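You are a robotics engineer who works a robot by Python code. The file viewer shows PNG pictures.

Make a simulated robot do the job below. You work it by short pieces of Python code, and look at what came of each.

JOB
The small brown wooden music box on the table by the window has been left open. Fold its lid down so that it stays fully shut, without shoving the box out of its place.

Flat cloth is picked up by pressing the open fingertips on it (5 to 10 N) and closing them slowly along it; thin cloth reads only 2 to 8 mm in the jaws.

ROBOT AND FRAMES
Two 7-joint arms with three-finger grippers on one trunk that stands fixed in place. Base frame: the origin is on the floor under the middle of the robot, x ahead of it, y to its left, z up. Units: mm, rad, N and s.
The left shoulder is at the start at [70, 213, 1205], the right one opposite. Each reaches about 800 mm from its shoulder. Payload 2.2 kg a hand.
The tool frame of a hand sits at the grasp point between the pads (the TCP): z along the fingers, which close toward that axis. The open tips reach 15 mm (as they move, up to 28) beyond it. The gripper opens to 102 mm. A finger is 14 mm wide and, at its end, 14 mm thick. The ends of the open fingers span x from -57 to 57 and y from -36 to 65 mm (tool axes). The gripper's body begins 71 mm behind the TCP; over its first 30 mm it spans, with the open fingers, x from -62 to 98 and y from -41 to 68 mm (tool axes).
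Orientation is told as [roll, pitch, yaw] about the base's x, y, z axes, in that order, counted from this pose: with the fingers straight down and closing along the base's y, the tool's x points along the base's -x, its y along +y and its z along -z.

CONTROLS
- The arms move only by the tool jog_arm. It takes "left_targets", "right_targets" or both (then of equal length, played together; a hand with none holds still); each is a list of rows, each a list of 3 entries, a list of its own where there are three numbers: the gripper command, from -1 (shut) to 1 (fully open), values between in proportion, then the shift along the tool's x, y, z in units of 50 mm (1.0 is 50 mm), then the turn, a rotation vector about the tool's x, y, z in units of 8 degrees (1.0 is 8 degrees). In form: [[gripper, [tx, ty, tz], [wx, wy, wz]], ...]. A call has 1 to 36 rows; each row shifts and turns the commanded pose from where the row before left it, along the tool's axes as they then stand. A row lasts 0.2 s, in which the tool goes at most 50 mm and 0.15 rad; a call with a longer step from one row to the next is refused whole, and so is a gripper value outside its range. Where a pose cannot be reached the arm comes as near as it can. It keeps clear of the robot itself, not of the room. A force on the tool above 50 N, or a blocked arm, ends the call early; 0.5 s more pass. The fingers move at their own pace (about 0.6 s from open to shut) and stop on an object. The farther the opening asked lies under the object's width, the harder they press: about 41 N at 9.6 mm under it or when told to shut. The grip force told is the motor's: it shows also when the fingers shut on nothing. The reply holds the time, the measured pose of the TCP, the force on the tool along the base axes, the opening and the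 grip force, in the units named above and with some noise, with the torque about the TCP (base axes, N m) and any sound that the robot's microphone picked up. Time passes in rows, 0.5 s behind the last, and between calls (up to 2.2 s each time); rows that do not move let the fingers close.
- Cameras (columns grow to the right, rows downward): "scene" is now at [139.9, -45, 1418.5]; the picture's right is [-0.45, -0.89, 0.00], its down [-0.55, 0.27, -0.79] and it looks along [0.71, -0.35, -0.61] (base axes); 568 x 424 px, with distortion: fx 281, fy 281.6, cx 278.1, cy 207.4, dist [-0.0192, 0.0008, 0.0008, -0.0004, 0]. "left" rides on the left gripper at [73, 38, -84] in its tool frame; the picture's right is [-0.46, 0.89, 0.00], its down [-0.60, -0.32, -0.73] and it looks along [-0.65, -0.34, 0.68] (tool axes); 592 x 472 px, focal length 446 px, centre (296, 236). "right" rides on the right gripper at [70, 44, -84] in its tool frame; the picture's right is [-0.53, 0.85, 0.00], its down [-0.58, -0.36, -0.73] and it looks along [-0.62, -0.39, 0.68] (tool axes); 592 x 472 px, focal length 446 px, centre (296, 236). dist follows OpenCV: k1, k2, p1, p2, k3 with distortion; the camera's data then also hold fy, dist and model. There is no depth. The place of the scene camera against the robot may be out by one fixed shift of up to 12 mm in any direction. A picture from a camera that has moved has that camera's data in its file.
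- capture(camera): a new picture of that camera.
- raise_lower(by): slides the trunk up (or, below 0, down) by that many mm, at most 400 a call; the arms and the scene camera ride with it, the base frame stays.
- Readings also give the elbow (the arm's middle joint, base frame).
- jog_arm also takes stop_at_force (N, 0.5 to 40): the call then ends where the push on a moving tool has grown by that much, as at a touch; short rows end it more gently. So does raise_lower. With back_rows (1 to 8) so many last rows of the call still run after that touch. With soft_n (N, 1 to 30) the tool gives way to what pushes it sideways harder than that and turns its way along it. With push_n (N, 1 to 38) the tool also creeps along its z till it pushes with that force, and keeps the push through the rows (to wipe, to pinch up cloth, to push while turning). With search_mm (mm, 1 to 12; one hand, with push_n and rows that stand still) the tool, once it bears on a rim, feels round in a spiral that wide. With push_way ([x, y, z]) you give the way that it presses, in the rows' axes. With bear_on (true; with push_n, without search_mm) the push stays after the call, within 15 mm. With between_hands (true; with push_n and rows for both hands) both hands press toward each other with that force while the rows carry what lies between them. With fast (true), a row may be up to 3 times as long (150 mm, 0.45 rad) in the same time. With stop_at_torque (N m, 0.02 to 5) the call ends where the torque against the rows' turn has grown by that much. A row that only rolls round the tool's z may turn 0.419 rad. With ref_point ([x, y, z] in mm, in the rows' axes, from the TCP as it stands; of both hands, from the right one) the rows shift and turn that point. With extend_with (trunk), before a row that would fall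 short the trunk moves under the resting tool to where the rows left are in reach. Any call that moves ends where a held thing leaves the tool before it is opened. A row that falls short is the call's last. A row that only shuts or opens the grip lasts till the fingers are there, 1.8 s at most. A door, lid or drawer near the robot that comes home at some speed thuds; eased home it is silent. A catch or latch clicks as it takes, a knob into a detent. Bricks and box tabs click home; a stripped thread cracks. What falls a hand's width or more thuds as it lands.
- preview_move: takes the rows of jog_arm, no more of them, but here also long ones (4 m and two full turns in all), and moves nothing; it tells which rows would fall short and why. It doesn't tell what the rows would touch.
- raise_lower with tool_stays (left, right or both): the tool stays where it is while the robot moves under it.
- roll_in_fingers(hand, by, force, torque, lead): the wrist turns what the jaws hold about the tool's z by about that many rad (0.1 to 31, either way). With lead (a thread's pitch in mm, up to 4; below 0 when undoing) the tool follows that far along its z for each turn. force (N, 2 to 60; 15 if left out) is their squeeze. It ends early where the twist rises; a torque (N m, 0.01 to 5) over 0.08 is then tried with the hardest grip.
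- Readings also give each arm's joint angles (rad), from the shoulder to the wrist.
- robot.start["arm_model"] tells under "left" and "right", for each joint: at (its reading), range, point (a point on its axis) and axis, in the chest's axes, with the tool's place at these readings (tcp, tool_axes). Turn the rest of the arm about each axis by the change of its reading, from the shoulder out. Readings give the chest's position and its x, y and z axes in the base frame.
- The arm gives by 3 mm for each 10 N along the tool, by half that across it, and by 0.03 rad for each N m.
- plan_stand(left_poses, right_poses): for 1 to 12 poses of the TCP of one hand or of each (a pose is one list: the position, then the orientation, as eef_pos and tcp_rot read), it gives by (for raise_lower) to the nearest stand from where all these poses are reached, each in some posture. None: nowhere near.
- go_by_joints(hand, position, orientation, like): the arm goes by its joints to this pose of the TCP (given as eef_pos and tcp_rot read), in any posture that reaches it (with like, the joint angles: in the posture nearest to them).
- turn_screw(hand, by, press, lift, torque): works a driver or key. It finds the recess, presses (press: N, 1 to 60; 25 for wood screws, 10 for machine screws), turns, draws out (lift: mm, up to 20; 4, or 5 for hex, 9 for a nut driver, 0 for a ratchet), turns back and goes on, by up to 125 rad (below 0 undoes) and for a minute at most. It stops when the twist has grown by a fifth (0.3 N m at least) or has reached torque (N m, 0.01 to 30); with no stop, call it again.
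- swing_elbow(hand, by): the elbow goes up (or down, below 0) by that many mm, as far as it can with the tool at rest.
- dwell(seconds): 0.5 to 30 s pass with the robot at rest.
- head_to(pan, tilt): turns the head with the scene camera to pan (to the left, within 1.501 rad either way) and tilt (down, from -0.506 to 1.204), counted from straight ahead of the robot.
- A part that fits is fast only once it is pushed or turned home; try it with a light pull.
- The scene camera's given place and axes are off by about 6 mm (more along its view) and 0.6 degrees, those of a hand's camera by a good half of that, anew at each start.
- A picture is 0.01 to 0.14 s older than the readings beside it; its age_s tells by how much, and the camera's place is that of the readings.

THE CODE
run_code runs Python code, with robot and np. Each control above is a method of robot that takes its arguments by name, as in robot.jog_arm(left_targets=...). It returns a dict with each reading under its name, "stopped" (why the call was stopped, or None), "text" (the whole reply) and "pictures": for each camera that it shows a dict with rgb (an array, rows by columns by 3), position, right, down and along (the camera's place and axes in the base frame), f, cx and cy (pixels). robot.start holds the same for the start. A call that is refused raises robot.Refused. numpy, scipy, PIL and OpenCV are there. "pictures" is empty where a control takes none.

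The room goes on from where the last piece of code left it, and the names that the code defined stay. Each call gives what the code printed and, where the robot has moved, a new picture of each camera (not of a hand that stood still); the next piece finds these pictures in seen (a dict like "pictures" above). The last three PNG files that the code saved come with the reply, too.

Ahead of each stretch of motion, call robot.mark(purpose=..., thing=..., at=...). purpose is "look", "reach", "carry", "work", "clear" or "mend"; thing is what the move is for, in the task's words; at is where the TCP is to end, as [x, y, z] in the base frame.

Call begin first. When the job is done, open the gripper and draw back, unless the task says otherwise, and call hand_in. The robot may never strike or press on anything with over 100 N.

Request:
begin()

```text
The code runs in /workdir/runs/start0.
time: 0.0
left_eef_pos: [406.7, -74.3, 1063.7]
left_tcp_rot: [0.0, -0.001, 0.001]
left_contact_force: [-0.2, 0.3, -1.3]
left_moment: [-0.01, 0.01, -0.02]
left_opening: 100.3
left_grasp_force: 0.0
left_joint angles: [1.635, 0.051, -1.405, 1.587, -1.503, 1.74, -1.593]
left_elbow: [374.2, 199.5, 1228.0]
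right_eef_pos: [292.1, -411.1, 1084.0]
right_tcp_rot: [0.001, 0.0, -0.001]
right_contact_force: [0.5, 0.0, -0.8]
right_moment: [-0.03, 0.05, 0.02]
right_opening: 99.9
right_grasp_force: 0.1
right_joint angles: [0.337, 2.297, -0.473, 2.213, 2.129, -1.162, 0.227]
right_elbow: [31.9, -447.0, 1394.3]
trunk travel left (down, up): [-742.0, 198.0]
chest position: [0.1, -0.1, 1204.2]
chest axes: [[1.0, 0.0, 0.0], [0.0, 1.0, 0.0], [0.0, 0.0, 1.0]]
head pan, tilt: [-0.464, 0.66]
at 0 s; pictures: scene, right, left
```

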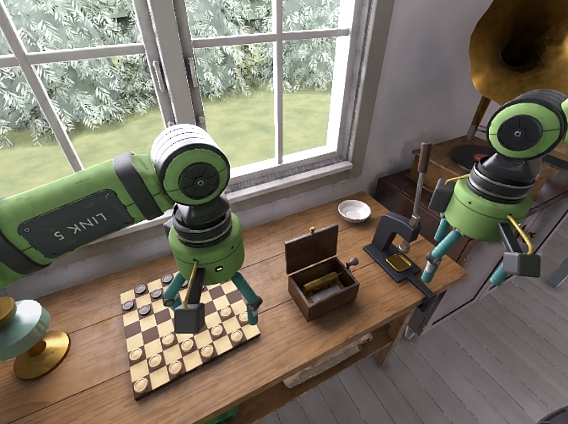

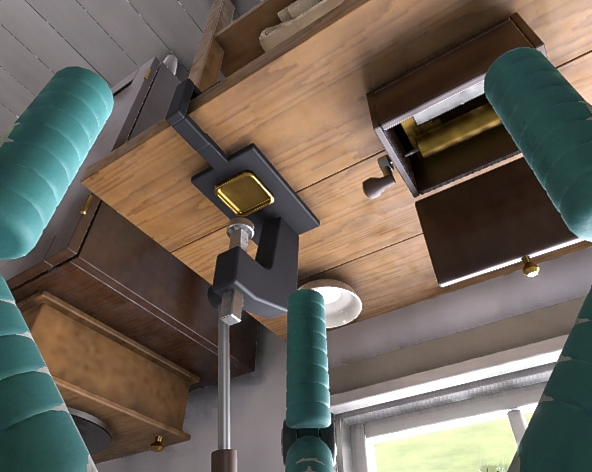

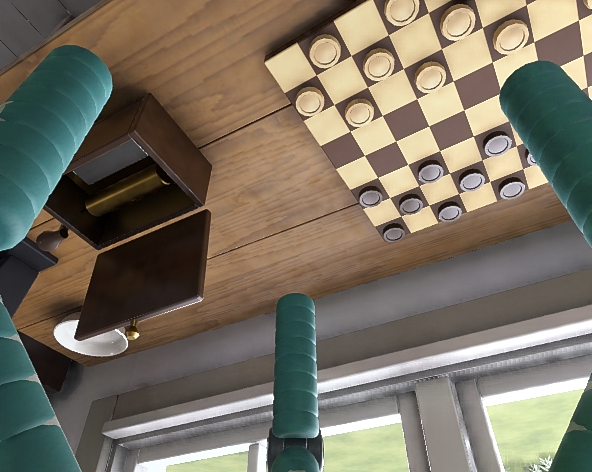

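```python
from PIL import Image
import cv2
S=robot.start
print(S.keys())
P=S['pictures']
for k,v in P.items():
    print(k,{a:(b if a!='rgb' else b.shape) for a,b in v.items()})
def crop(p,box,s,name):
    im=Image.fromarray(p['rgb']).crop(box)
    im=im.resize((im.width*s,im.height*s),Image.BICUBIC)
    im.save(name)
crop(P['scene'],(260,200,400,340),7,'a.png')
crop(P['right'],(342,0,592,300),4,'b.png')
crop(P['left'],(20,80,240,370),4,'c.png')
print(S['arm_model'])
```

```text
dict_keys(['stopped', 'text', 'time', 'left_eef_pos', 'left_tcp_rot', 'left_contact_force', 'left_moment', 'left_opening', 'left_grasp_force', 'left_joint angles', 'left_elbow', 'right_eef_pos', 'right_tcp_rot', 'right_contact_force', 'right_moment', 'right_opening', 'right_grasp_force', 'right_joint angles', 'right_elbow', 'trunk travel left (down, up)', 'chest position', 'chest axes', 'head pan, tilt', 'pictures', 'arm_model'])
scene {'position': array([ 139.9,  -45. , 1418.5]), 'right': array([-0.4477, -0.8942,  0.    ]), 'down': array([-0.548 ,  0.2744, -0.7902]), 'along': array([ 0.7066, -0.3538, -0.6129]), 'f': 281.0, 'cx': 278.1, 'cy': 207.4, 'fy': 281.6, 'dist': array([-0.0192,  0.0008,  0.0008, -0.0004,  0.    ]), 'model': 'radial', 'age_s': 0.042, 'rgb': (424, 568, 3)}
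right {'position': array([ 222.7, -367. , 1168.2]), 'right': array([ 0.5342,  0.8453, -0.    ]), 'down': array([ 0.5771, -0.3646,  0.7307]), 'along': array([ 0.6176, -0.3904, -0.6827]), 'f': 446.1, 'cx': 296.0, 'cy': 236.0, 'age_s': 0.045, 'rgb': (472, 592, 3)}
left {'position': array([ 332.7,  -35.5, 1148.4]), 'right': array([0.4647, 0.8854, 0.0017]), 'down': array([ 0.6034, -0.318 ,  0.7313]), 'along': array([ 0.6481, -0.3389, -0.6821]), 'f': 446.1, 'cx': 296.0, 'cy': 236.0, 'age_s': 0.044, 'rgb': (472, 592, 3)}
{'left': {'at': [1.63537, 0.05061, -1.40429, 1.58633, -1.50273, 1.7394, -1.59401], 'range': [[-1.15192, 2.96706], [-0.40143, 2.56563], [-2.56563, 2.56563], [0.03491, 2.51327], [-2.86234, 2.86234], [-2.00713, 2.00713], [-3.00197, 3.00197]], 'point': [[70.0, 146.2, 0.0], [70.0, 213.3, 0.0], [160.2, 217.8, 5.8], [371.7, 200.2, 24.3], [402.5, 113.4, 41.1], [406.9, -73.2, 72.8], [406.9, -73.1, 17.8]], 'axis': [[0.0, -1.0, 0.0], [-0.0645, 0.0, 0.9979], [-0.9966, -0.0505, -0.0644], [0.072, -0.1655, -0.9836], [-0.0236, 0.9856, -0.1675], [0.9997, 0.024, 0.0], [0.0, -0.0002, 1.0]], 'slides': [False, False, False, False, False, False, False], 'tcp': [406.9, -73.1, -140.7], 'tool_axes': [[-1.0, -0.0008, 0.0], [-0.0008, 1.0, 0.0002], [0.0, 0.0002, -1.0]]}, 'right': {'at': [0.33702, 2.2972, -0.47211, 2.21378, 2.12843, -1.16256, 0.22707], 'range': [[-1.15192, 2.96706], [-0.40143, 2.56563], [-2.56563, 2.56563], [0.03491, 2.51327], [-2.86234, 2.86234], [-2.00713, 2.00713], [-3.00197, 3.00197]], 'point': [[70.0, -146.2, 0.0], [70.0, -213.3, 0.0], [50.1, -280.9, 56.7], [31.1, -447.4, 188.3], [122.2, -451.4, 166.9], [291.5, -412.3, 91.8], [291.5, -412.4, 36.8]], 'axis': [[0.0, -1.0, 0.0], [-0.9438, 0.0, -0.3307], [-0.2196, -0.7475, 0.6269], [0.2091, 0.5916, 0.7787], [0.8943, 0.2064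, -0.397], [0.225, -0.9744, 0.0002], [0.0, -0.0002, -1.0]], 'slides': [False, False, False, False, False, False, False], 'tcp': [291.5, -412.4, -121.7], 'tool_axes': [[-1.0, 0.0001, 0.0], [0.0001, 1.0, -0.0002], [0.0, -0.0002, -1.0]]}}
at 0 s; pictures: a.png, b.png, c.png
```

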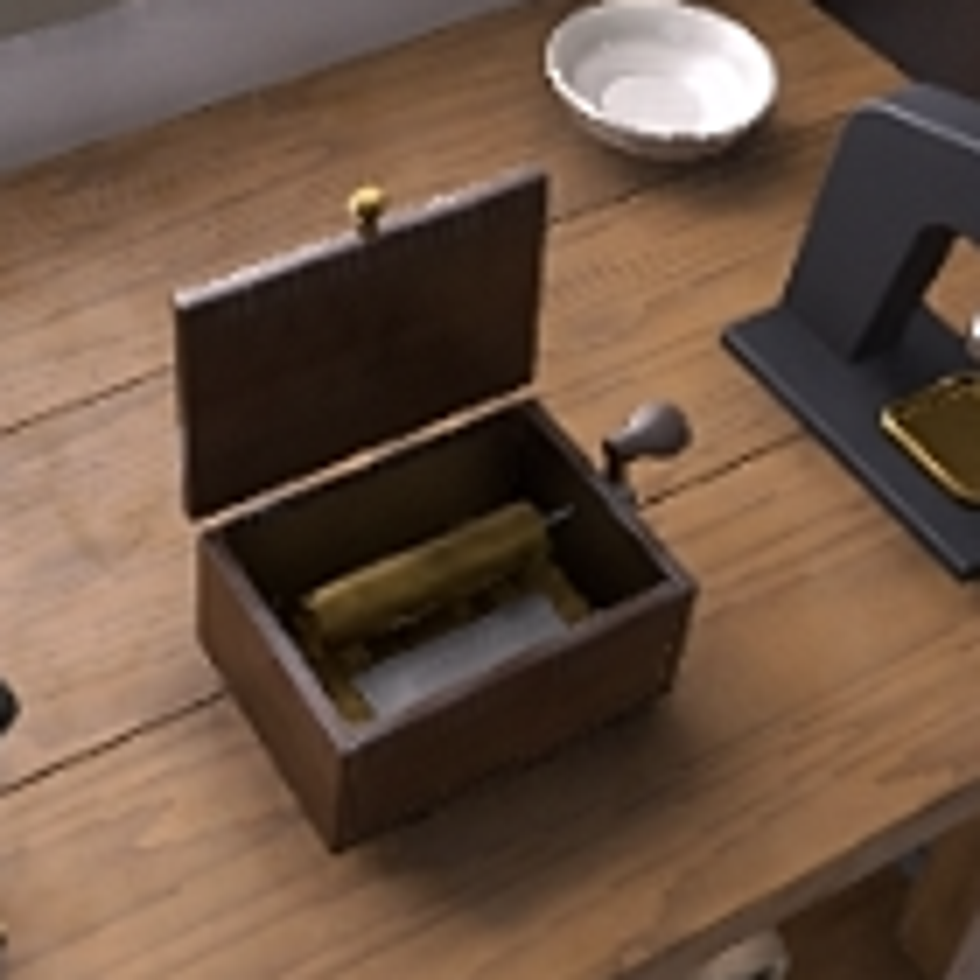

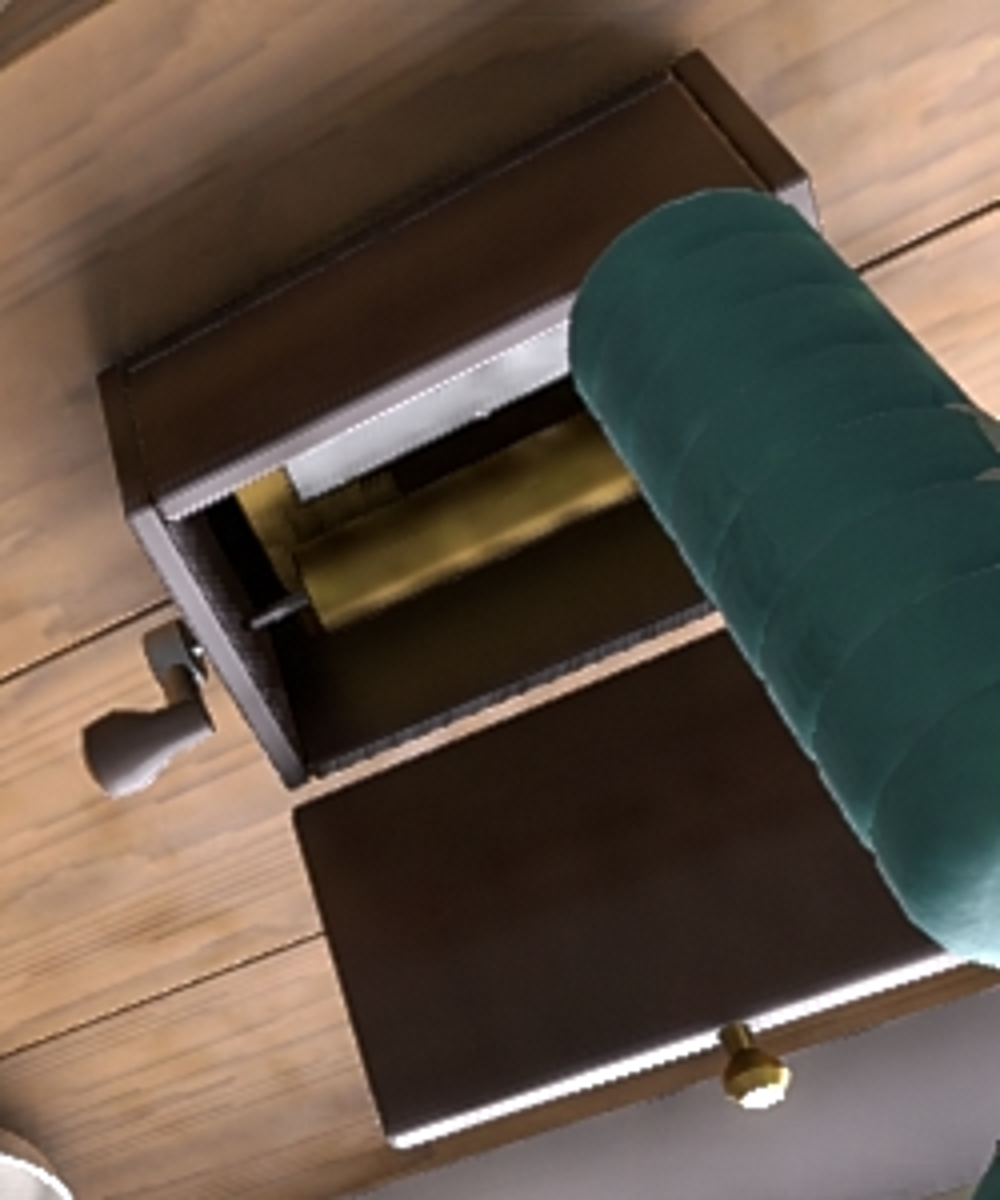

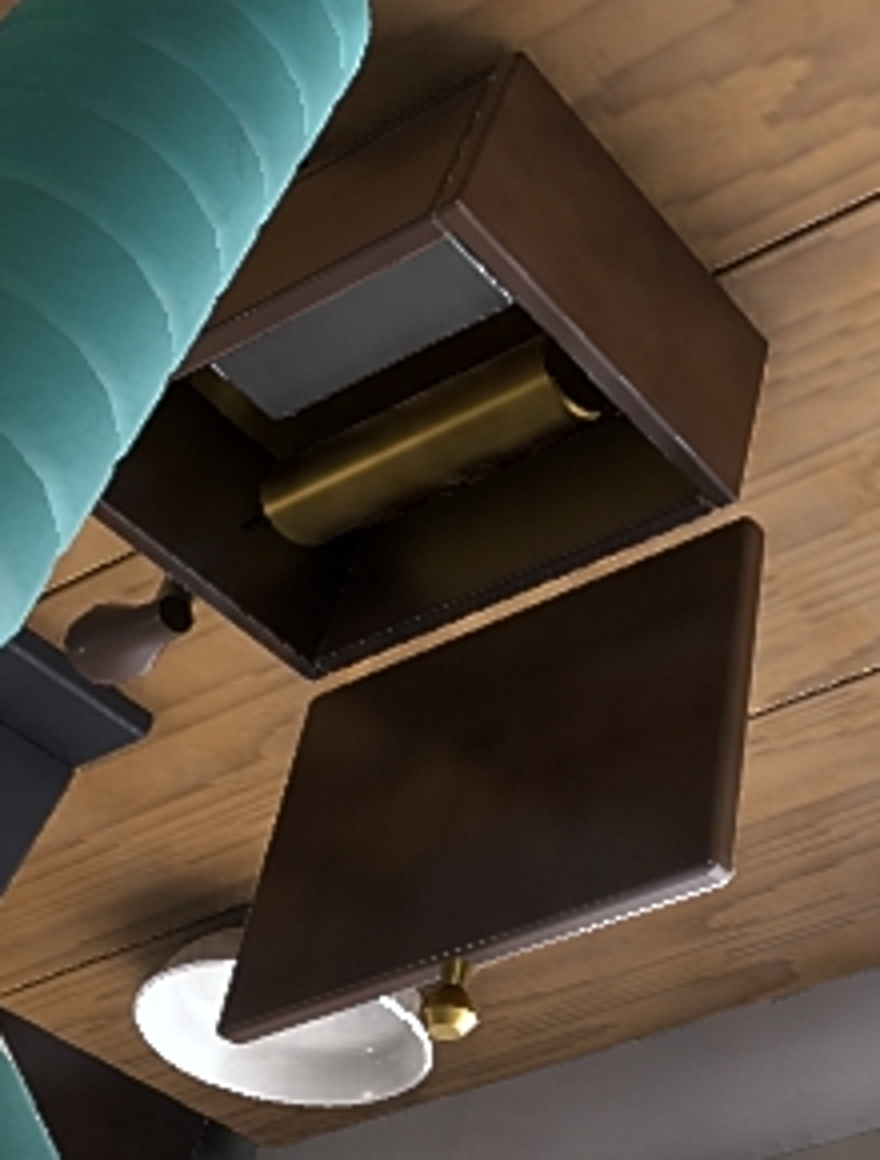

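```python
def ray(p,u,v):
    fy=p.get('fy',p['f'])
    if 'dist' in p:
        K=np.array([[p['f'],0,p['cx']],[0,fy,p['cy']],[0,0,1]])
        x,y=cv2.undistortPoints(np.array([[[u,v]]],float),K,np.array(p['dist']))[0,0]
    else:
        x=(u-p['cx'])/p['f'];y=(v-p['cy'])/fy
    d=np.array(p['along'])+x*np.array(p['right'])+y*np.array(p['down'])
    return np.array(p['position'],float),d/np.linalg.norm(d)
def proj(p,X):
    X=np.atleast_2d(X)-p['position']
    c=np.stack([X@p['right'],X@p['down'],X@p['along']],1)
    K=np.array([[p['f'],0,p['cx']],[0,p.get('fy',p['f']),p['cy']],[0,0,1]])
    return cv2.projectPoints(c,np.zeros(3),np.zeros(3),K,np.array(p.get('dist',np.zeros(5)),float))[0][:,0]
def tri(rs):
    A=np.zeros((3,3));b=np.zeros(3)
    for o,d in rs:
        M=np.eye(3)-np.outer(d,d);A+=M;b+=M@o
    X=np.linalg.solve(A,b)
    return X,[round(float(np.linalg.norm(np.cross(X-o,d))),1) for o,d in rs]
cr={'scene':(260,200,7),'right':(342,0,4),'left':(20,80,4)}
def px(c,u,v):
    x,y,s=cr[c];return x+(u+.5)/s-.5,y+(v+.5)/s-.5
obs={
'knob':dict(scene=(367,205),right=(757,1078),left=(450,1012)),
'lidTL':dict(scene=(180,308),left=(715,862)),
'lidTR':dict(scene=(547,178),right=(388,1138),left=(218,1030)),
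'lidBL':dict(scene=(192,518),left=(745,517)),
'lidBR':dict(scene=(533,383),right=(294,810),left=(313,698)),
'rimBL':dict(scene=(200,537),left=(738,500)),
'rimBR':dict(scene=(535,397),right=(288,788),left=(312,678)),
'rimFL':dict(scene=(345,757),right=(808,178),left=(457,200)),
'rimFR':dict(scene=(697,587),right=(128,515)),
'botFL':dict(scene=(336,853),right=(698,50),left=(520,52)),
'botFR':dict(scene=(672,690),right=(98,375)),
'botBL':dict(scene=(197,635),left=(768,345)),
'crank':dict(scene=(660,428),right=(120,752),left=(105,645)),
}
X={}
for k,o in obs.items():
    X[k],e=tri([ray(P[c],*px(c,*uv)) for c,uv in o.items()])
    s=''
    if 'left' in o and 'right' in o:
        s=tri([ray(P[c],*px(c,*o[c])) for c in('left','right')]); s=(s[0].round(1),s[1])
    print(k,X[k].round(1),e,s)
```

```text
knob [ 593.3 -360.1  921.5] [10.2, 4.0, 7.0] (array([ 598.3, -356.1,  918.4]), [0.7, 0.7])
lidTL [ 623.  -306.1  871.8] [4.0, 4.0] 
lidTR [ 588.5 -440.3  907.7] [10.8, 4.6, 6.8] (array([ 593.6, -436.5,  904.8]), [0.1, 0.1])
lidBL [ 622.2 -315.9  738.4] [2.0, 2.0] 
lidBR [ 577.4 -440.   801.6] [12.4, 5.1, 7.9] (array([ 583.1, -435.9,  797.2]), [0.2, 0.2])
rimBL [ 617.2 -316.6  733. ] [3.4, 3.4] 
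rimBR [ 574.3 -439.5  796.1] [12.5, 5.1, 8.0] (array([ 579.9, -435.4,  791.6]), [0.5, 0.5])
rimFL [ 467.1 -282.5  796.8] [10.5, 4.2, 7.3] (array([ 472.4, -278.3,  793.2]), [0.7, 0.7])
rimFR [ 445.2 -427.5  831.9] [1.0, 1.0] 
botFL [ 466.8 -283.1  730.9] [11.0, 3.8, 7.8] (array([ 471.9, -278.5,  725.6]), [0.2, 0.2])
botFR [ 443.9 -427.4  772.3] [1.9, 1.9] 
botBL [ 625.  -322.7  645.8] [0.9, 0.9] 
crank [ 531.4 -471.6  803.5] [11.0, 5.2, 6.5] (array([ 535.3, -467.5,  800.2]), [0.6, 0.6])
at 0 s; pictures: none, as the robot has not moved
```

```python
from scipy.optimize import least_squares
from scipy.spatial.transform import Rotation as Rot
def model(q):
    cx,cy,yaw,W,D,zt,zr, bu,bz,tu,tz, ku,kz=q[:13]
    u=np.array([np.cos(yaw),np.sin(yaw),0]);v=np.array([-np.sin(yaw),np.cos(yaw),0])
    f=lambda a,b,z:np.array([cx,cy,z])+a*u+b*v
    return dict(knob=f(ku,0,kz),lidTL=f(tu,W/2,tz),lidTR=f(tu,-W/2,tz),lidBL=f(bu,W/2,bz),lidBR=f(bu,-W/2,bz),
      rimBL=f(D/2,W/2,zr),rimBR=f(D/2,-W/2,zr),rimFL=f(-D/2,W/2,zr),rimFR=f(-D/2,-W/2,zr),botFL=f(-D/2,W/2,zt),botFR=f(-D/2,-W/2,zt),botBL=f(D/2,W/2,zt))
def adj(p,d):
    p=dict(p);R=Rot.from_rotvec(d[3:]).as_matrix()
    p['position']=p['position']+d[:3]
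    for k in('right','down','along'):p[k]=R@p[k]
    return p
def res(q):
    M=model(q);r=[]
    cams={c:adj(P[c],q[13+6*i:19+6*i]) for i,c in enumerate(['scene','left','right'])}
    for k,Xk in M.items():
        for c,uv in obs[k].items():
            r+=list((proj(cams[c],Xk)[0]-px(c,*uv))/0.6)
    r+=list(q[13:16]/8)+list(q[16:19]/0.008)+list(q[19:22]/2.5)+list(q[22:25]/0.005)+list(q[25:28]/2.5)+list(q[28:31]/0.005)
    return np.array(r)
q0=np.r_[525,-357,-0.15,150,110,725,792,58,797,70,905,75,918,np.zeros(18)]
F=least_squares(res,q0)
q=F.x
np.set_printoptions(suppress=True,precision=3,linewidth=150)
print(q[:13],q[13:].reshape(3,6),np.abs(F.fun).max(),np.sqrt((F.fun**2).mean()))
print(np.sqrt(np.diag(np.linalg.inv(F.jac.T@F.jac)))[:13])
for k,v in model(q).items():print(k,v.round(1))
crop(P['left'],(100,270,220,360),8,'a.png')
crop(P['right'],(490,230,592,290),8,'b.png')
im=(255*(P['left']['rgb']/255.)**0.5).astype(np.uint8)
crop({'rgb':im},(160,170,240,320),7,'c.png')
```

```text
[ 528.36  -355.982   -0.001  158.808  108.29   723.024  790.2     57.634  794.685   67.685  903.058   72.058  917.289] [[ 8.496  5.245 -4.212  0.012 -0.003  0.005]
 [ 0.622 -0.254 -0.383  0.006 -0.004 -0.001]
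 [-1.452 -0.258  0.794  0.001 -0.002  0.001]] 2.347064255423656 0.7720604180040604
[3.732 2.841 0.004 1.78  1.344 5.594 4.83  0.94  4.866 1.039 3.684 1.186 3.553]
knob [ 600.4 -356.1  917.3]
lidTL [ 596.1 -276.7  903.1]
lidTR [ 595.9 -435.5  903.1]
lidBL [ 586.1 -276.7  794.7]
lidBR [ 585.9 -435.5  794.7]
rimBL [ 582.6 -276.6  790.2]
rimBR [ 582.4 -435.5  790.2]
rimFL [ 474.3 -276.5  790.2]
rimFR [ 474.1 -435.3  790.2]
botFL [ 474.3 -276.5  723. ]
botFR [ 474.1 -435.3  723. ]
botBL [ 582.6 -276.6  723. ]
at 0 s; pictures: a.png, b.png, c.png
```

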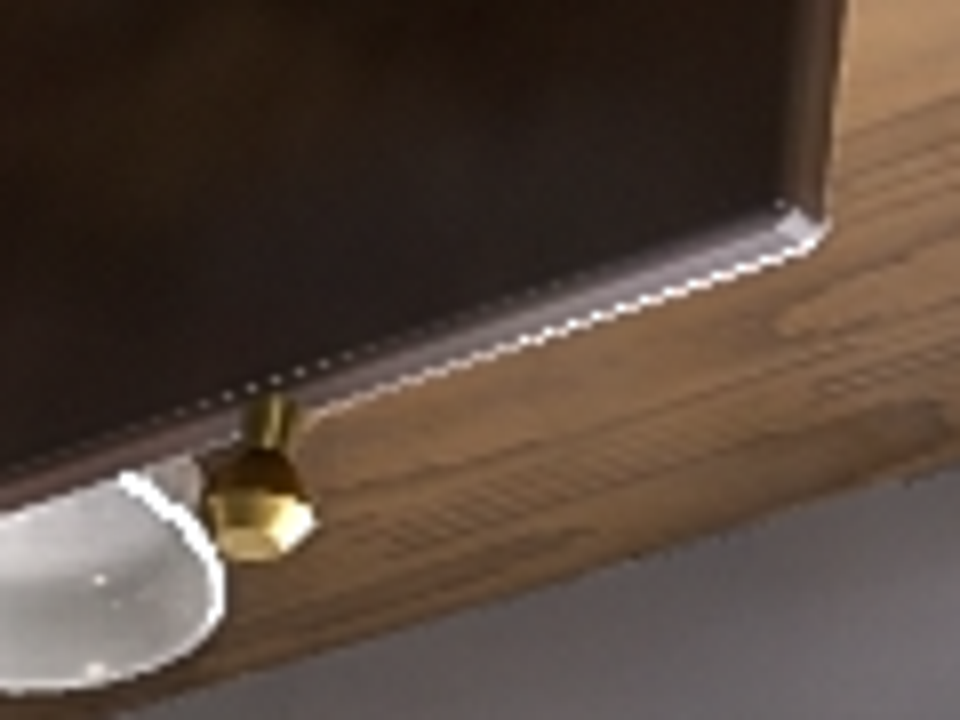

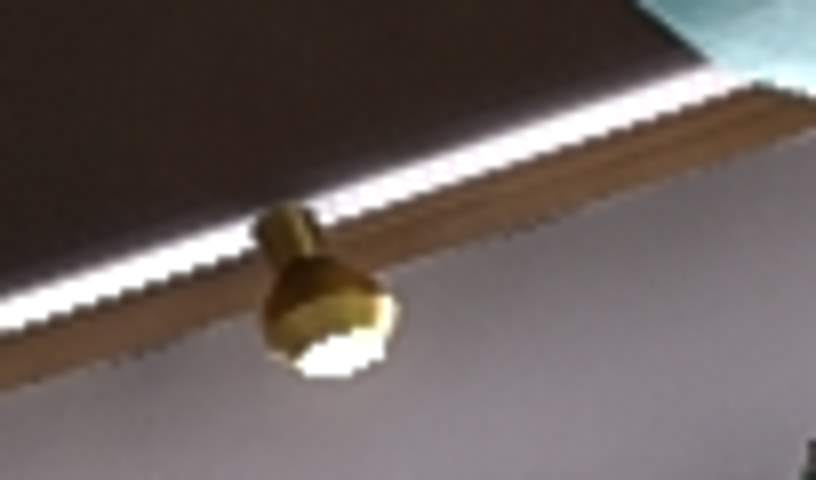

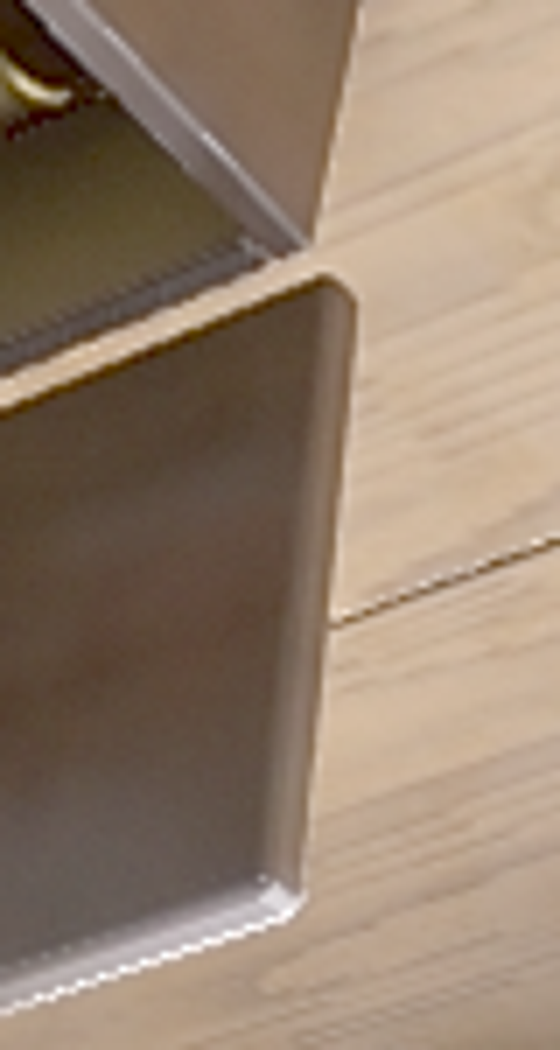

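```python
cams={c:adj(P[c],q[13+6*i:19+6*i]) for i,c in enumerate(['scene','left','right'])}
def onz(p,u,v,z):
    o,d=ray(p,u,v);return o+d*(z-o[2])/d[2]
print('table edge',onz(cams['right'],82,181,723),onz(cams['right'],345,10,723),onz(cams['scene'],467,273,723),onz(cams['scene'],200,420,723))
print('lever wood bottom',tri([ray(cams['scene'],422,171),ray(cams['right'],224,451)]))
print('ram top',tri([ray(cams['scene'],415,220),ray(cams['right'],231,319)]))
print('press base',onz(cams['right'],319,224,730),onz(cams['right'],253,143,730))
print('bowl',tri([ray(cams['scene'],354,210),ray(cams['right'],326,303)]))
crop(P['scene'],(140,200,290,350),6,'a.png')
crop(P['scene'],(390,80,568,320),5,'b.png')
for c,d in(('right',132/8),('left',113/8)):
    Xk=model(q)['knob'];v=Xk-cams[c]['position'];z=v@cams[c]['along']
    xx=v@cams[c]['right']/z
    print(c,d*z/446/np.sqrt(1+xx*xx))
```

```text
table edge [ 389.936 -799.399  723.   ] [ 384.764 -414.187  723.   ] [ 388.642 -797.109  723.   ] [386.585  30.495 723.   ]
lever wood bottom (array([ 553.384, -654.986, 1034.335]), [0.8, 0.8])
ram top (array([ 494.373, -609.104,  934.724]), [4.6, 4.6])
press base [ 616.128 -576.869  730.   ] [ 456.689 -574.437  730.   ]
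bowl (array([ 761.586, -649.789,  755.539]), [3.2, 3.2])
right 13.175863624661336
left 13.03549183527643
at 0 s; pictures: a.png, b.png
```

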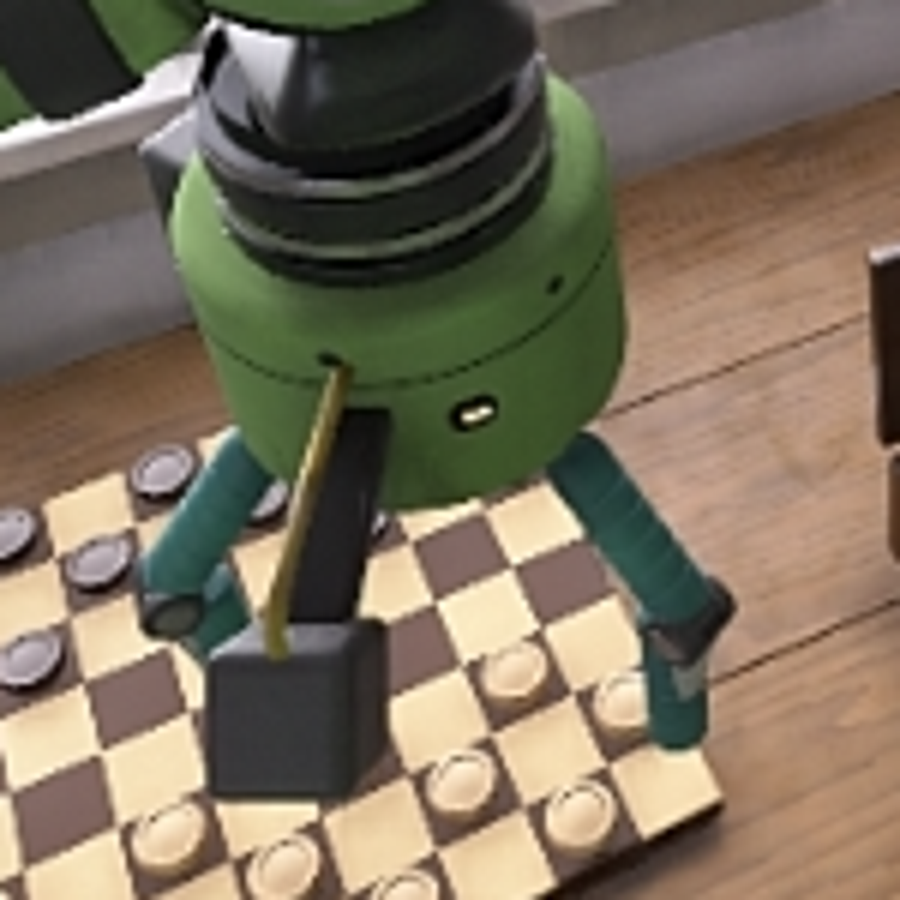

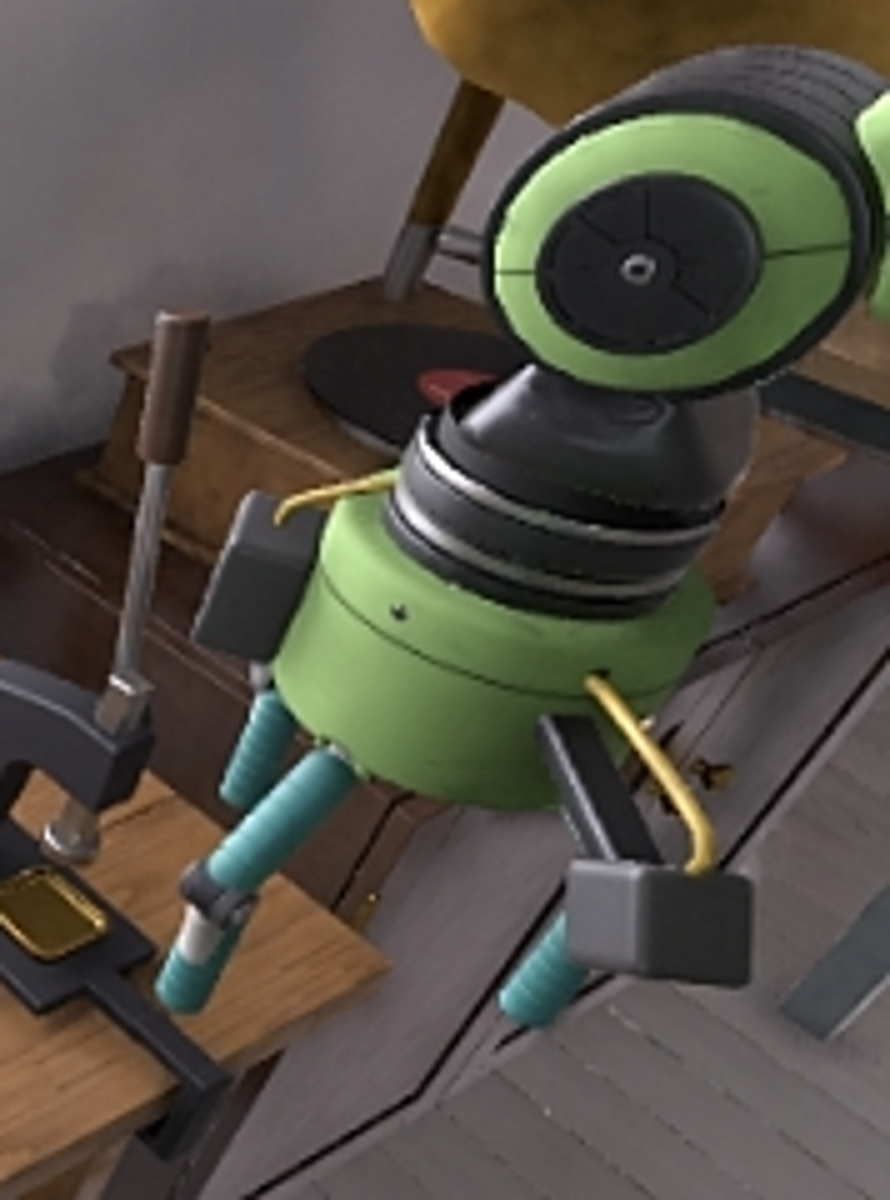

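```python
R0=np.diag([-1.,1,-1])
def Rof(rpy): return Rot.from_euler('xyz',rpy).as_matrix()@R0
def rpy(R): return Rot.from_matrix(R@R0.T).as_euler('xyz')
def Rt(tilt,yaw=-30): # tilt forward
    return Rot.from_euler('y',-tilt,degrees=True).as_matrix()@Rot.from_euler('z',yaw,degrees=True).as_matrix()@R0
def rows_from(p,R,poses):
    out=[]
    for g,p2,R2 in poses:
        out.append([float(g),(R.T@(p2-p)/50).tolist(),(Rot.from_matrix(R.T@R2).as_rotvec()/np.radians(8)).tolist()])
        p,R=p2,R2
    return out
def gc(mm): return mm/51.-1
K=model(q)['knob'];H=np.array([586.,K[1],791.])
GZ=17
def knob_at(da): # closed by da degrees
    return H+Rot.from_euler('y',-da,degrees=True).apply(K-H)
print(knob_at(95.3),Rt(70)[:,2])
p=np.array(S['right_eef_pos']);R=Rof(S['right_tcp_rot'])
T0,T1=5,70
poses=[(gc(36),K-Rt(T0)[:,2]*(GZ+40),Rt(T0))]
for s in np.linspace(0,1,11):
    Rr=Rt(T0+(T1-T0)*s);poses.append((gc(12),knob_at(95.3*s)-Rr[:,2]*GZ,Rr))
poses.append((gc(36),poses[-1][1]-Rr[:,2]*60,Rr))
pv=robot.preview_move(right_targets=rows_from(p,R,poses))
print(pv)
```

```text
[ 458.919 -356.075  793.691] [ 0.94   0.    -0.342]
{'stopped': None, 'text': 'right hand would fall short: row 2, 10, 11, 12, 13 (row 2: joint 1, 2 at its end (1 is at the shoulder); short by 28.0 mm and 0.0 rad; another posture of the arm reaches the last pose; with extend_with the robot looks for a place from which the rows are in reach)', 'right hand would fall short': 'row 2, 10, 11, 12, 13 (row 2: joint 1, 2 at its end (1 is at the shoulder); short by 28.0 mm and 0.0 rad; another posture of the arm reaches the last pose; with extend_with the robot looks for a place from which the rows are in reach)', 'pictures': {}}
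at 0 s; pictures: scene
```

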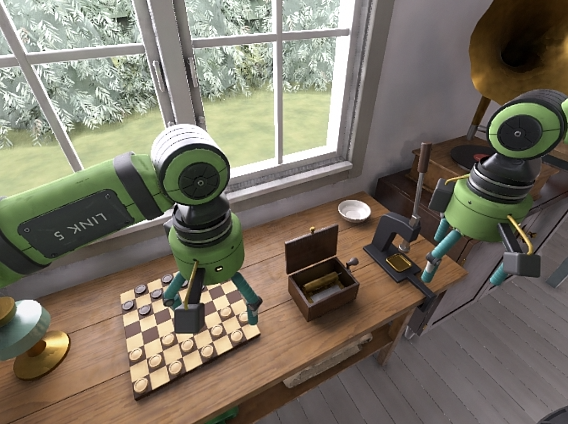

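```python
AM=S['arm_model']
def fk(hand,qq,chest=np.array([0,0,1204.2])):
    m=AM[hand];Rr=np.eye(3);t=np.zeros(3);pts=[]
    for i in range(7):
        a=np.array(m['axis'][i]);a=a/np.linalg.norm(a);c=np.array(m['point'][i])
        pts.append(Rr@c+t+chest)
        Ri=Rot.from_rotvec(a*(qq[i]-m['at'][i])).as_matrix()
        t=t+Rr@(c-Ri@c);Rr=Rr@Ri
    return Rr@np.array(m['tcp'])+t+chest,Rr@np.array(m['tool_axes']).T,np.array(pts)
def ik(hand,p,R,q0,w=0.5,chest=np.array([0,0,1204.2])):
    rg=np.array(AM[hand]['range'])
    def f(x):
        a,b,_=fk(hand,x,chest)
        return np.r_[a-p,300*Rot.from_matrix(b@R.T).as_rotvec(),w*(x-q0)]
    r=least_squares(f,np.clip(q0,rg[:,0]+.06,rg[:,1]-.06),bounds=(rg[:,0]+.05,rg[:,1]-.05))
    return r.x,np.linalg.norm(r.fun[:6])
rng=np.random.default_rng(0)
rg=np.array(AM['right']['range'])
qs=np.array(S['right_joint angles'])
for name,(g,pp,RR) in (('start',(0,p,R)),('pre',poses[0]),('end',poses[-2])):
    print(name,pp)
    L=[]
    for i in range(30):
        x,e=ik('right',pp,RR,rng.uniform(rg[:,0],rg[:,1]),w=.3)
        if e<1:L.append(np.r_[x,fk('right',x)[2][3]])
    L=np.array(L);print(L[np.argsort(L[:,-1])].round(2))
```

```text
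start [ 292.1 -411.1 1084. ]
[[  -0.95    1.41    1.37    2.21    1.75   -1.96    0.53   56.68 -515.5  1187.61]
 [  -0.95    1.41    1.37    2.21    1.75   -1.96    0.53   56.68 -515.5  1187.62]
 [   1.48   -0.25    1.13    2.21    1.39    1.96    1.16  368.69 -165.31 1188.1 ]
 [   1.12    1.79   -0.83    2.21    1.83   -1.74    0.48   36.94 -512.06 1241.9 ]
 [   1.04    1.81   -0.77    2.21   -1.3     1.72   -2.67   35.22 -511.01 1248.13]
 [   1.01    1.82   -0.74    2.21    1.84   -1.71    0.47   34.3  -510.34 1251.82]
 [   0.99    1.83   -0.73    2.21    1.85   -1.7     0.47   33.85 -509.98 1253.66]
 [   0.81    1.89   -0.61    2.21    1.88   -1.62    0.44   29.12 -504.75 1276.01]
 [   1.94   -0.35    1.54    2.21   -1.94   -1.49   -1.85  343.36 -136.48 1309.79]
 [   2.     -0.35    1.6     2.21    1.17    1.43    1.32  336.54 -136.48 1325.98]
 [   2.01   -0.35    1.61    2.21    1.17    1.43    1.32  336.01 -136.47 1327.13]
 [   2.09   -0.35    1.68    2.21   -2.01   -1.35   -1.79  326.08 -138.06 1347.52]
 [   0.47    2.13   -0.47    2.21   -1.12    1.34   -2.81   24.52 -475.58 1348.81]
 [   2.69   -0.11    2.21    2.21   -2.55   -0.82   -1.29  216.28 -203.81 1469.32]
 [   2.89    0.06    2.37    2.21    0.2     0.72    2.22  164.28 -252.63 1489.41]
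 [   2.92    0.09    2.39    2.21    0.14    0.71    2.28  156.85 -260.4  1490.58]]
pre [ 595.45  -356.075  974.072]
[[   1.01    0.45   -0.24    1.08    0.5    -1.96    0.51  317.83 -337.7  1082.24]
 [   1.01    0.45   -0.24    1.08    0.5    -1.96    0.51  317.83 -337.7  1082.24]
 [   1.02    0.48   -0.3     1.08    0.57   -1.94    0.54  315.89 -345.07 1086.1 ]
 [   1.05    0.54   -0.44    1.08    0.71   -1.89    0.6   312.25 -359.12 1095.47]
 [   1.09    0.6    -0.57    1.08   -2.31    1.85   -2.48  309.14 -371.4  1106.29]
 [   1.39   -0.22    1.28    1.08    1.91    1.65    2.86  366.64 -173.57 1157.27]
 [   1.43    0.79   -1.37    1.08    1.41   -1.53    0.81  301.68 -406.69 1177.79]
 [   1.53   -0.24    1.55    1.08   -1.46   -1.5    -0.32  369.31 -168.34 1191.2 ]
 [   1.53   -0.24    1.56    1.08    1.67    1.5     2.82  369.35 -168.25 1192.51]
 [   1.61    0.79   -1.71    1.08    1.62   -1.4     0.82  302.52 -407.44 1208.41]
 [   1.61    0.79   -1.71    1.08    1.62   -1.4     0.81  302.56 -407.37 1209.08]
 [   1.61   -0.24    1.71    1.08    1.54    1.41    2.82  369.67 -169.49 1211.77]
 [   1.68    0.78   -1.86    1.08    1.72   -1.34    0.81  303.59 -405.36 1222.26]
 [   1.71    0.77   -1.91    1.08   -1.39    1.32   -2.34  304.   -404.38 1226.72]
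 [   1.7    -0.22    1.9     1.08    1.38    1.31    2.83  368.96 -174.78 1234.49]
 [   1.75   -0.2     2.      1.08    1.29    1.26    2.85  368.06 -179.44 1246.53]
 [   1.82    0.73   -2.15    1.08    1.92   -1.22    0.78  306.98 -396.6  1249.12]
 [   1.85    0.71   -2.22    1.08    1.97   -1.2     0.77  307.98 -393.76 1254.96]
 [   1.97    0.62   -2.52    1.08   -0.92    1.08   -2.45  313.97 -375.66 1280.99]
 [   1.92   -0.08    2.37    1.08    0.9     1.07    2.95  361.41 -207.96 1286.83]
 [   1.92   -0.08    2.37    1.08    0.9     1.07    2.95  361.41 -207.96 1286.84]
 [   1.97   -0.02    2.52    1.08   -2.41   -1.01   -0.12  357.51 -223.4  1299.14]]
end [ 442.944 -356.075  799.505]
[[  -0.02   -0.35    0.94    1.83   -2.15    0.99    2.28   80.4  -131.33  912.74]
 [  -0.43    0.27    0.26    1.83    0.94   -0.29   -0.11  -25.73 -299.58  930.04]
 [  -0.44    0.28    0.24    1.83    0.91   -0.28   -0.07  -26.29 -304.21  931.74]
 [  -0.45    0.34    0.2     1.83    0.81   -0.23    0.08  -27.37 -318.11  937.16]
 [  -0.45    0.37    0.18    1.83   -2.41    0.21   -2.95  -27.55 -326.07  940.5 ]
 [  -0.46    0.39    0.15    1.83    0.63   -0.19    0.31  -27.44 -333.34  943.68]
 [  -0.46    0.4     0.15    1.83    0.62   -0.19    0.33  -27.41 -334.01  943.99]
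 [  -0.46    0.4     0.15    1.83    0.61   -0.19    0.34  -27.39 -334.61  944.25]
 [  -0.46    0.41    0.14    1.83    0.57   -0.18    0.38  -27.3  -336.68  945.19]
 [  -0.46    0.41    0.14    1.83   -2.57    0.18   -2.76  -27.3  -336.82  945.26]
 [  -0.47    0.46    0.1     1.83   -2.81    0.16   -2.48  -26.23 -349.3   951.19]
 [  -0.47    0.46    0.1     1.83    0.29   -0.16    0.7   -26.06 -350.68  951.86]
 [  -0.47    0.51    0.06    1.83    0.01   -0.15    1.02  -24.32 -361.68  957.5 ]
 [  -0.47    0.52    0.05    1.83   -0.06   -0.15    1.1   -23.8  -364.3   958.9 ]
 [  -0.48    0.55    0.03    1.83   -0.24   -0.15    1.31  -22.16 -371.52  962.86]
 [  -0.48    0.57    0.01    1.83   -0.39   -0.16    1.48  -20.61 -377.29  966.15]
 [  -0.48    0.59   -0.01    1.83    2.67    0.17   -1.56  -19.37 -381.46  968.6 ]
 [   0.14    1.21   -1.15    1.83    2.09    0.81   -0.35  100.09 -485.97 1075.67]
 [   0.31    1.23   -1.36    1.83   -1.04   -0.86    2.84  114.72 -487.76 1084.  ]
 [   0.32    1.23   -1.37    1.83   -1.04   -0.86    2.84  115.15 -487.79 1084.24]
 [   0.34    1.23   -1.4     1.83    2.1     0.87   -0.3   117.15 -487.95 1085.38]
 [   0.78    1.21   -1.94    1.83   -0.99   -1.01    2.95  154.1  -486.51 1103.92]
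 [   0.97    1.17   -2.19    1.83    2.19    1.08   -0.13  174.68 -482.54 1112.94]]
at 0 s; pictures: none, as the robot has not moved
```

```python
pre=K-Rt(T0)[:,2]*(GZ+55)
for like in ([1.43,0.79,-1.37,1.08,1.41,-1.53,0.81],[1.25,0.72,-1.0,1.08,1.15,-1.68,0.75]):
    qp,e=ik('right',pre,Rt(T0),np.array(like))
    print(qp,e)
    for s in np.linspace(0,1,11):
        a,b,pts=fk('right',qs+(qp-qs)*s)
        print(round(s,1),a.round(),b[:,2].round(2),'elbow',pts[3].round(),'wrist',pts[5].round())
    x=qp
    for g,pp,RR in poses[1:]:
        x,e=ik('right',pp,RR,x);print(x.round(2),round(e,2),fk('right',x)[2][3].round())
```

```text
[ 1.459  0.792 -1.364  1.095  1.417 -1.563  0.813] 4.683782117718171e-05
0.0 [ 292. -413. 1082.] [ 0.  0. -1.] elbow [  31. -447. 1392.] wrist [ 292. -413. 1296.]
0.1 [ 313. -438. 1073.] [ 0.08  0.06 -1.  ] elbow [  26. -475. 1351.] wrist [ 297. -451. 1285.]
0.2 [ 336. -457. 1056.] [ 0.13  0.12 -0.98] elbow [  32. -495. 1308.] wrist [ 308. -483. 1266.]
0.3 [ 360. -469. 1034.] [ 0.16  0.17 -0.97] elbow [  47. -509. 1267.] wrist [ 326. -504. 1242.]
0.4 [ 388. -471. 1011.] [ 0.17  0.21 -0.96] elbow [  72. -515. 1229.] wrist [ 352. -515. 1216.]
0.5 [ 420. -464.  988.] [ 0.17  0.23 -0.96] elbow [ 105. -514. 1199.] wrist [ 385. -514. 1193.]
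0.6 [ 454. -450.  971.] [ 0.15  0.24 -0.96] elbow [ 143. -506. 1176.] wrist [ 423. -501. 1176.]
0.7 [ 490. -429.  960.] [ 0.12  0.22 -0.97] elbow [ 185. -491. 1163.] wrist [ 464. -477. 1167.]
0.8 [ 526. -405.  959.] [ 0.1   0.18 -0.98] elbow [ 227. -469. 1161.] wrist [ 505. -443. 1168.]
0.9 [ 561. -380.  968.] [ 0.08  0.1  -0.99] elbow [ 266. -441. 1168.] wrist [ 543. -402. 1180.]
1.0 [ 594. -356.  989.] [ 0.09  0.   -1.  ] elbow [ 301. -408. 1184.] wrist [ 576. -356. 1202.]
[ 1.37  0.76 -1.38  1.03  1.4  -1.45  0.79] 0.0 [ 304. -400. 1161.]
[ 1.32  0.94 -1.37  1.35  1.34 -1.35  0.94] 0.0 [ 267. -439. 1159.]
[ 1.26  1.08 -1.37  1.6   1.26 -1.23  1.06] 0.0 [ 231. -466. 1158.]
[ 1.19  1.2  -1.38  1.79  1.14 -1.09  1.19] 0.0 [ 197. -485. 1159.]
[ 1.11  1.31 -1.4   1.94  0.97 -0.95  1.33] 0.0 [ 167. -497. 1161.]
[ 1.01  1.38 -1.43  2.05  0.71 -0.81  1.53] 0.0 [ 144. -504. 1163.]
[ 0.88  1.43 -1.45  2.1   0.37 -0.71  1.79] 0.0 [ 128. -508. 1161.]
[ 0.74  1.43 -1.46  2.11 -0.05 -0.68  2.12] 0.0 [ 120. -508. 1154.]
[ 0.61  1.4  -1.48  2.06 -0.46 -0.71  2.43] 0.0 [ 118. -505. 1140.]
[ 0.5   1.33 -1.49  1.97 -0.78 -0.8   2.68] 0.0 [ 121. -499. 1117.]
[ 0.43  1.23 -1.51  1.83 -1.03 -0.9   2.87] 0.0 [ 125. -488. 1089.]
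[ 0.35  1.35 -1.56  2.   -1.1  -1.03  2.88] 0.0 [ 102. -502. 1117.]
[ 1.273  0.735 -0.983  1.095  1.169 -1.714  0.77 ] 7.791671569396033e-05
0.0 [ 292. -413. 1082.] [ 0.  0. -1.] elbow [  31. -447. 1392.] wrist [ 292. -413. 1296.]
0.1 [ 318. -439. 1076.] [ 0.08  0.04 -1.  ] elbow [  30. -475. 1351.] wrist [ 301. -446. 1289.]
0.2 [ 343. -460. 1065.] [ 0.14  0.07 -0.99] elbow [  37. -496. 1309.] wrist [ 314. -474. 1276.]
0.3 [ 371. -475. 1048.] [ 0.17  0.09 -0.98] elbow [  54. -509. 1267.] wrist [ 333. -495. 1257.]
0.4 [ 400. -482. 1029.] [ 0.19  0.12 -0.97] elbow [  79. -515. 1228.] wrist [ 358. -507. 1237.]
0.5 [ 431. -480. 1009.] [ 0.2   0.13 -0.97] elbow [ 110. -513. 1195.] wrist [ 389. -509. 1217.]
0.6 [ 465. -469.  992.] [ 0.19  0.14 -0.97] elbow [ 148. -504. 1169.] wrist [ 426. -499. 1200.]
0.7 [ 500. -450.  980.] [ 0.16  0.13 -0.98] elbow [ 188. -487. 1150.] wrist [ 465. -478. 1188.]
0.8 [ 534. -423.  974.] [ 0.14  0.11 -0.98] elbow [ 229. -463. 1141.] wrist [ 505. -447. 1185.]
0.9 [ 566. -391.  977.] [ 0.11  0.07 -0.99] elbow [ 268. -433. 1141.] wrist [ 543. -405. 1189.]
1.0 [ 594. -356.  989.] [ 0.09  0.   -1.  ] elbow [ 304. -398. 1149.] wrist [ 576. -356. 1202.]
[ 1.19  0.71 -1.    1.03  1.14 -1.6   0.74] 0.0 [ 303. -391. 1128.]
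[ 1.07  0.87 -0.96  1.35  1.15 -1.51  0.88] 0.0 [ 264. -429. 1117.]
[ 0.96  1.01 -0.94  1.6   1.12 -1.39  1.  ] 0.0 [ 227. -457. 1115.]
[ 0.84  1.14 -0.93  1.79  1.06 -1.23  1.11] 0.0 [ 191. -478. 1120.]
[ 0.72  1.26 -0.94  1.94  0.94 -1.05  1.25] 0.0 [ 159. -493. 1129.]
[ 0.59  1.35 -0.96  2.05  0.73 -0.88  1.43] 0.0 [ 134. -502. 1139.]
[ 0.45  1.4  -0.97  2.1   0.41 -0.74  1.69] 0.0 [ 117. -506. 1144.]
[ 0.28  1.4  -0.96  2.11  0.01 -0.67  1.99] 0.0 [ 106. -507. 1138.]
[ 0.13  1.36 -0.94  2.06 -0.39 -0.67  2.28] 0.0 [  98. -503. 1121.]
[ 0.02  1.28 -0.92  1.97 -0.75 -0.69  2.52] 0.0 [  89. -495. 1095.]
[-0.03  1.17 -0.93  1.83 -1.07 -0.73  2.74] 0.0 [  83. -482. 1065.]
[-0.17  1.31 -0.97  2.   -1.13 -0.91  2.81] 0.0 [  69. -499. 1104.]
at 0 s; pictures: none, as the robot has not moved
```

```python
robot.mark(purpose='reach',thing="knob of the music box's lid",at=(K-Rt(T0)[:,2]*GZ).round(1).tolist())
r=robot.go_by_joints(hand='right',position=pre.tolist(),orientation=rpy(Rt(T0)).tolist(),like=qp.tolist())
print(r['text'])
```

```text
time: 3.5
left_eef_pos: [406.9, -74.1, 1063.6]
left_tcp_rot: [0.0, -0.001, 0.001]
left_contact_force: [-0.1, 0.6, 0.3]
left_moment: [0.01, -0.02, 0.03]
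left_opening: 100.3
left_grasp_force: 0.1
left_joint angles: [1.637, 0.051, -1.403, 1.587, -1.503, 1.74, -1.593]
left_elbow: [374.2, 199.5, 1228.0]
right_eef_pos: [594.3, -356.5, 988.4]
right_tcp_rot: [0.046, -0.072, -0.524]
right_contact_force: [0.2, 0.4, 0.0]
right_moment: [0.0, 0.05, -0.01]
right_opening: 99.9
right_grasp_force: 0.0
right_joint angles: [1.244, 0.723, -0.92, 1.094, 1.127, -1.738, 0.756]
right_elbow: [303.1, -395.9, 1143.4]
trunk travel left (down, up): [-742.0, 198.0]
chest position: [0.2, 0.2, 1203.7]
chest axes: [[1.0, 0.0, -0.0001], [0.0, 1.0, -0.0002], [0.0001, 0.0002, 1.0]]
head pan, tilt: [-0.464, 0.66]
at 3 s; pictures: scene, right
```

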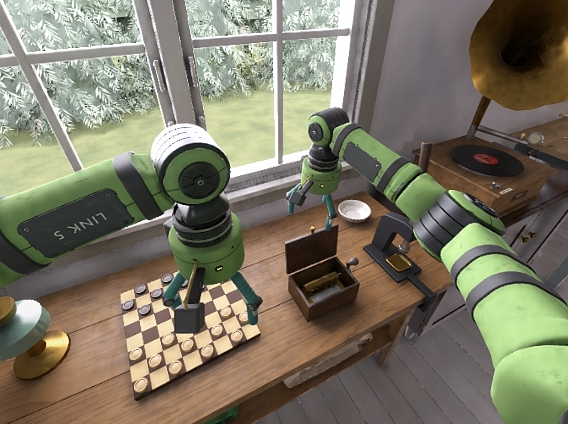

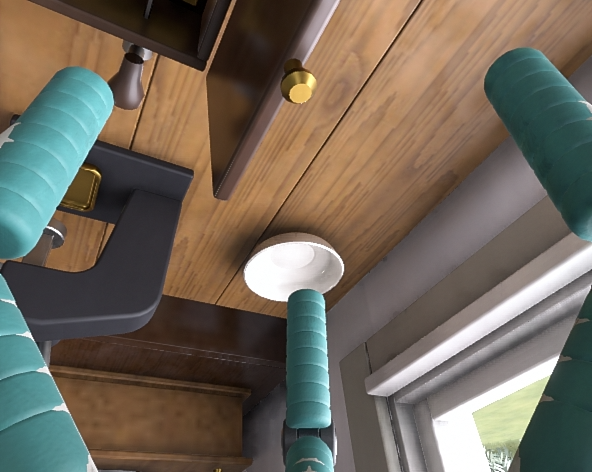

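```python
P1=dict(seen)
P1['left']=robot.capture(camera='left')['pictures']['left']
print({a:b for a,b in P1['right'].items() if a!='rgb'})
M=model(q)
for k in M: print(k,proj(P1['right'],M[k]).round(1))
crop(P1['right'],(180,0,360,210),5,'a.png')
crop(P1['left'],(0,250,300,472),4,'b.png')
crop(P1['right'],(270,50,330,110),12,'c.png')
```

```text
{'position': array([ 548. , -283.3, 1070.9]), 'right': array([0.882, 0.465, 0.078]), 'down': array([ 0.253, -0.605,  0.755]), 'along': array([ 0.398, -0.646, -0.651]), 'f': 446.1, 'cx': 296.0, 'cy': 236.0, 'age_s': 0.031}
knob [[297.3  80.2]]
lidTL [[ 412.8 -189.8]]
lidTR [[214.4 191.8]]
lidBL [[ 331.7 -238.4]]
lidBR [[206.6  73.6]]
rimBL [[ 323.4 -244.5]]
rimBR [[201.9  68. ]]
rimFL [[  45.9 -465.7]]
rimFR [[16.6 -9.5]]
botFL [[  90.6 -423.8]]
botFR [[ 50.1 -49.7]]
botBL [[ 308.5 -251.3]]
at 3 s; pictures: a.png, b.png, c.png
```

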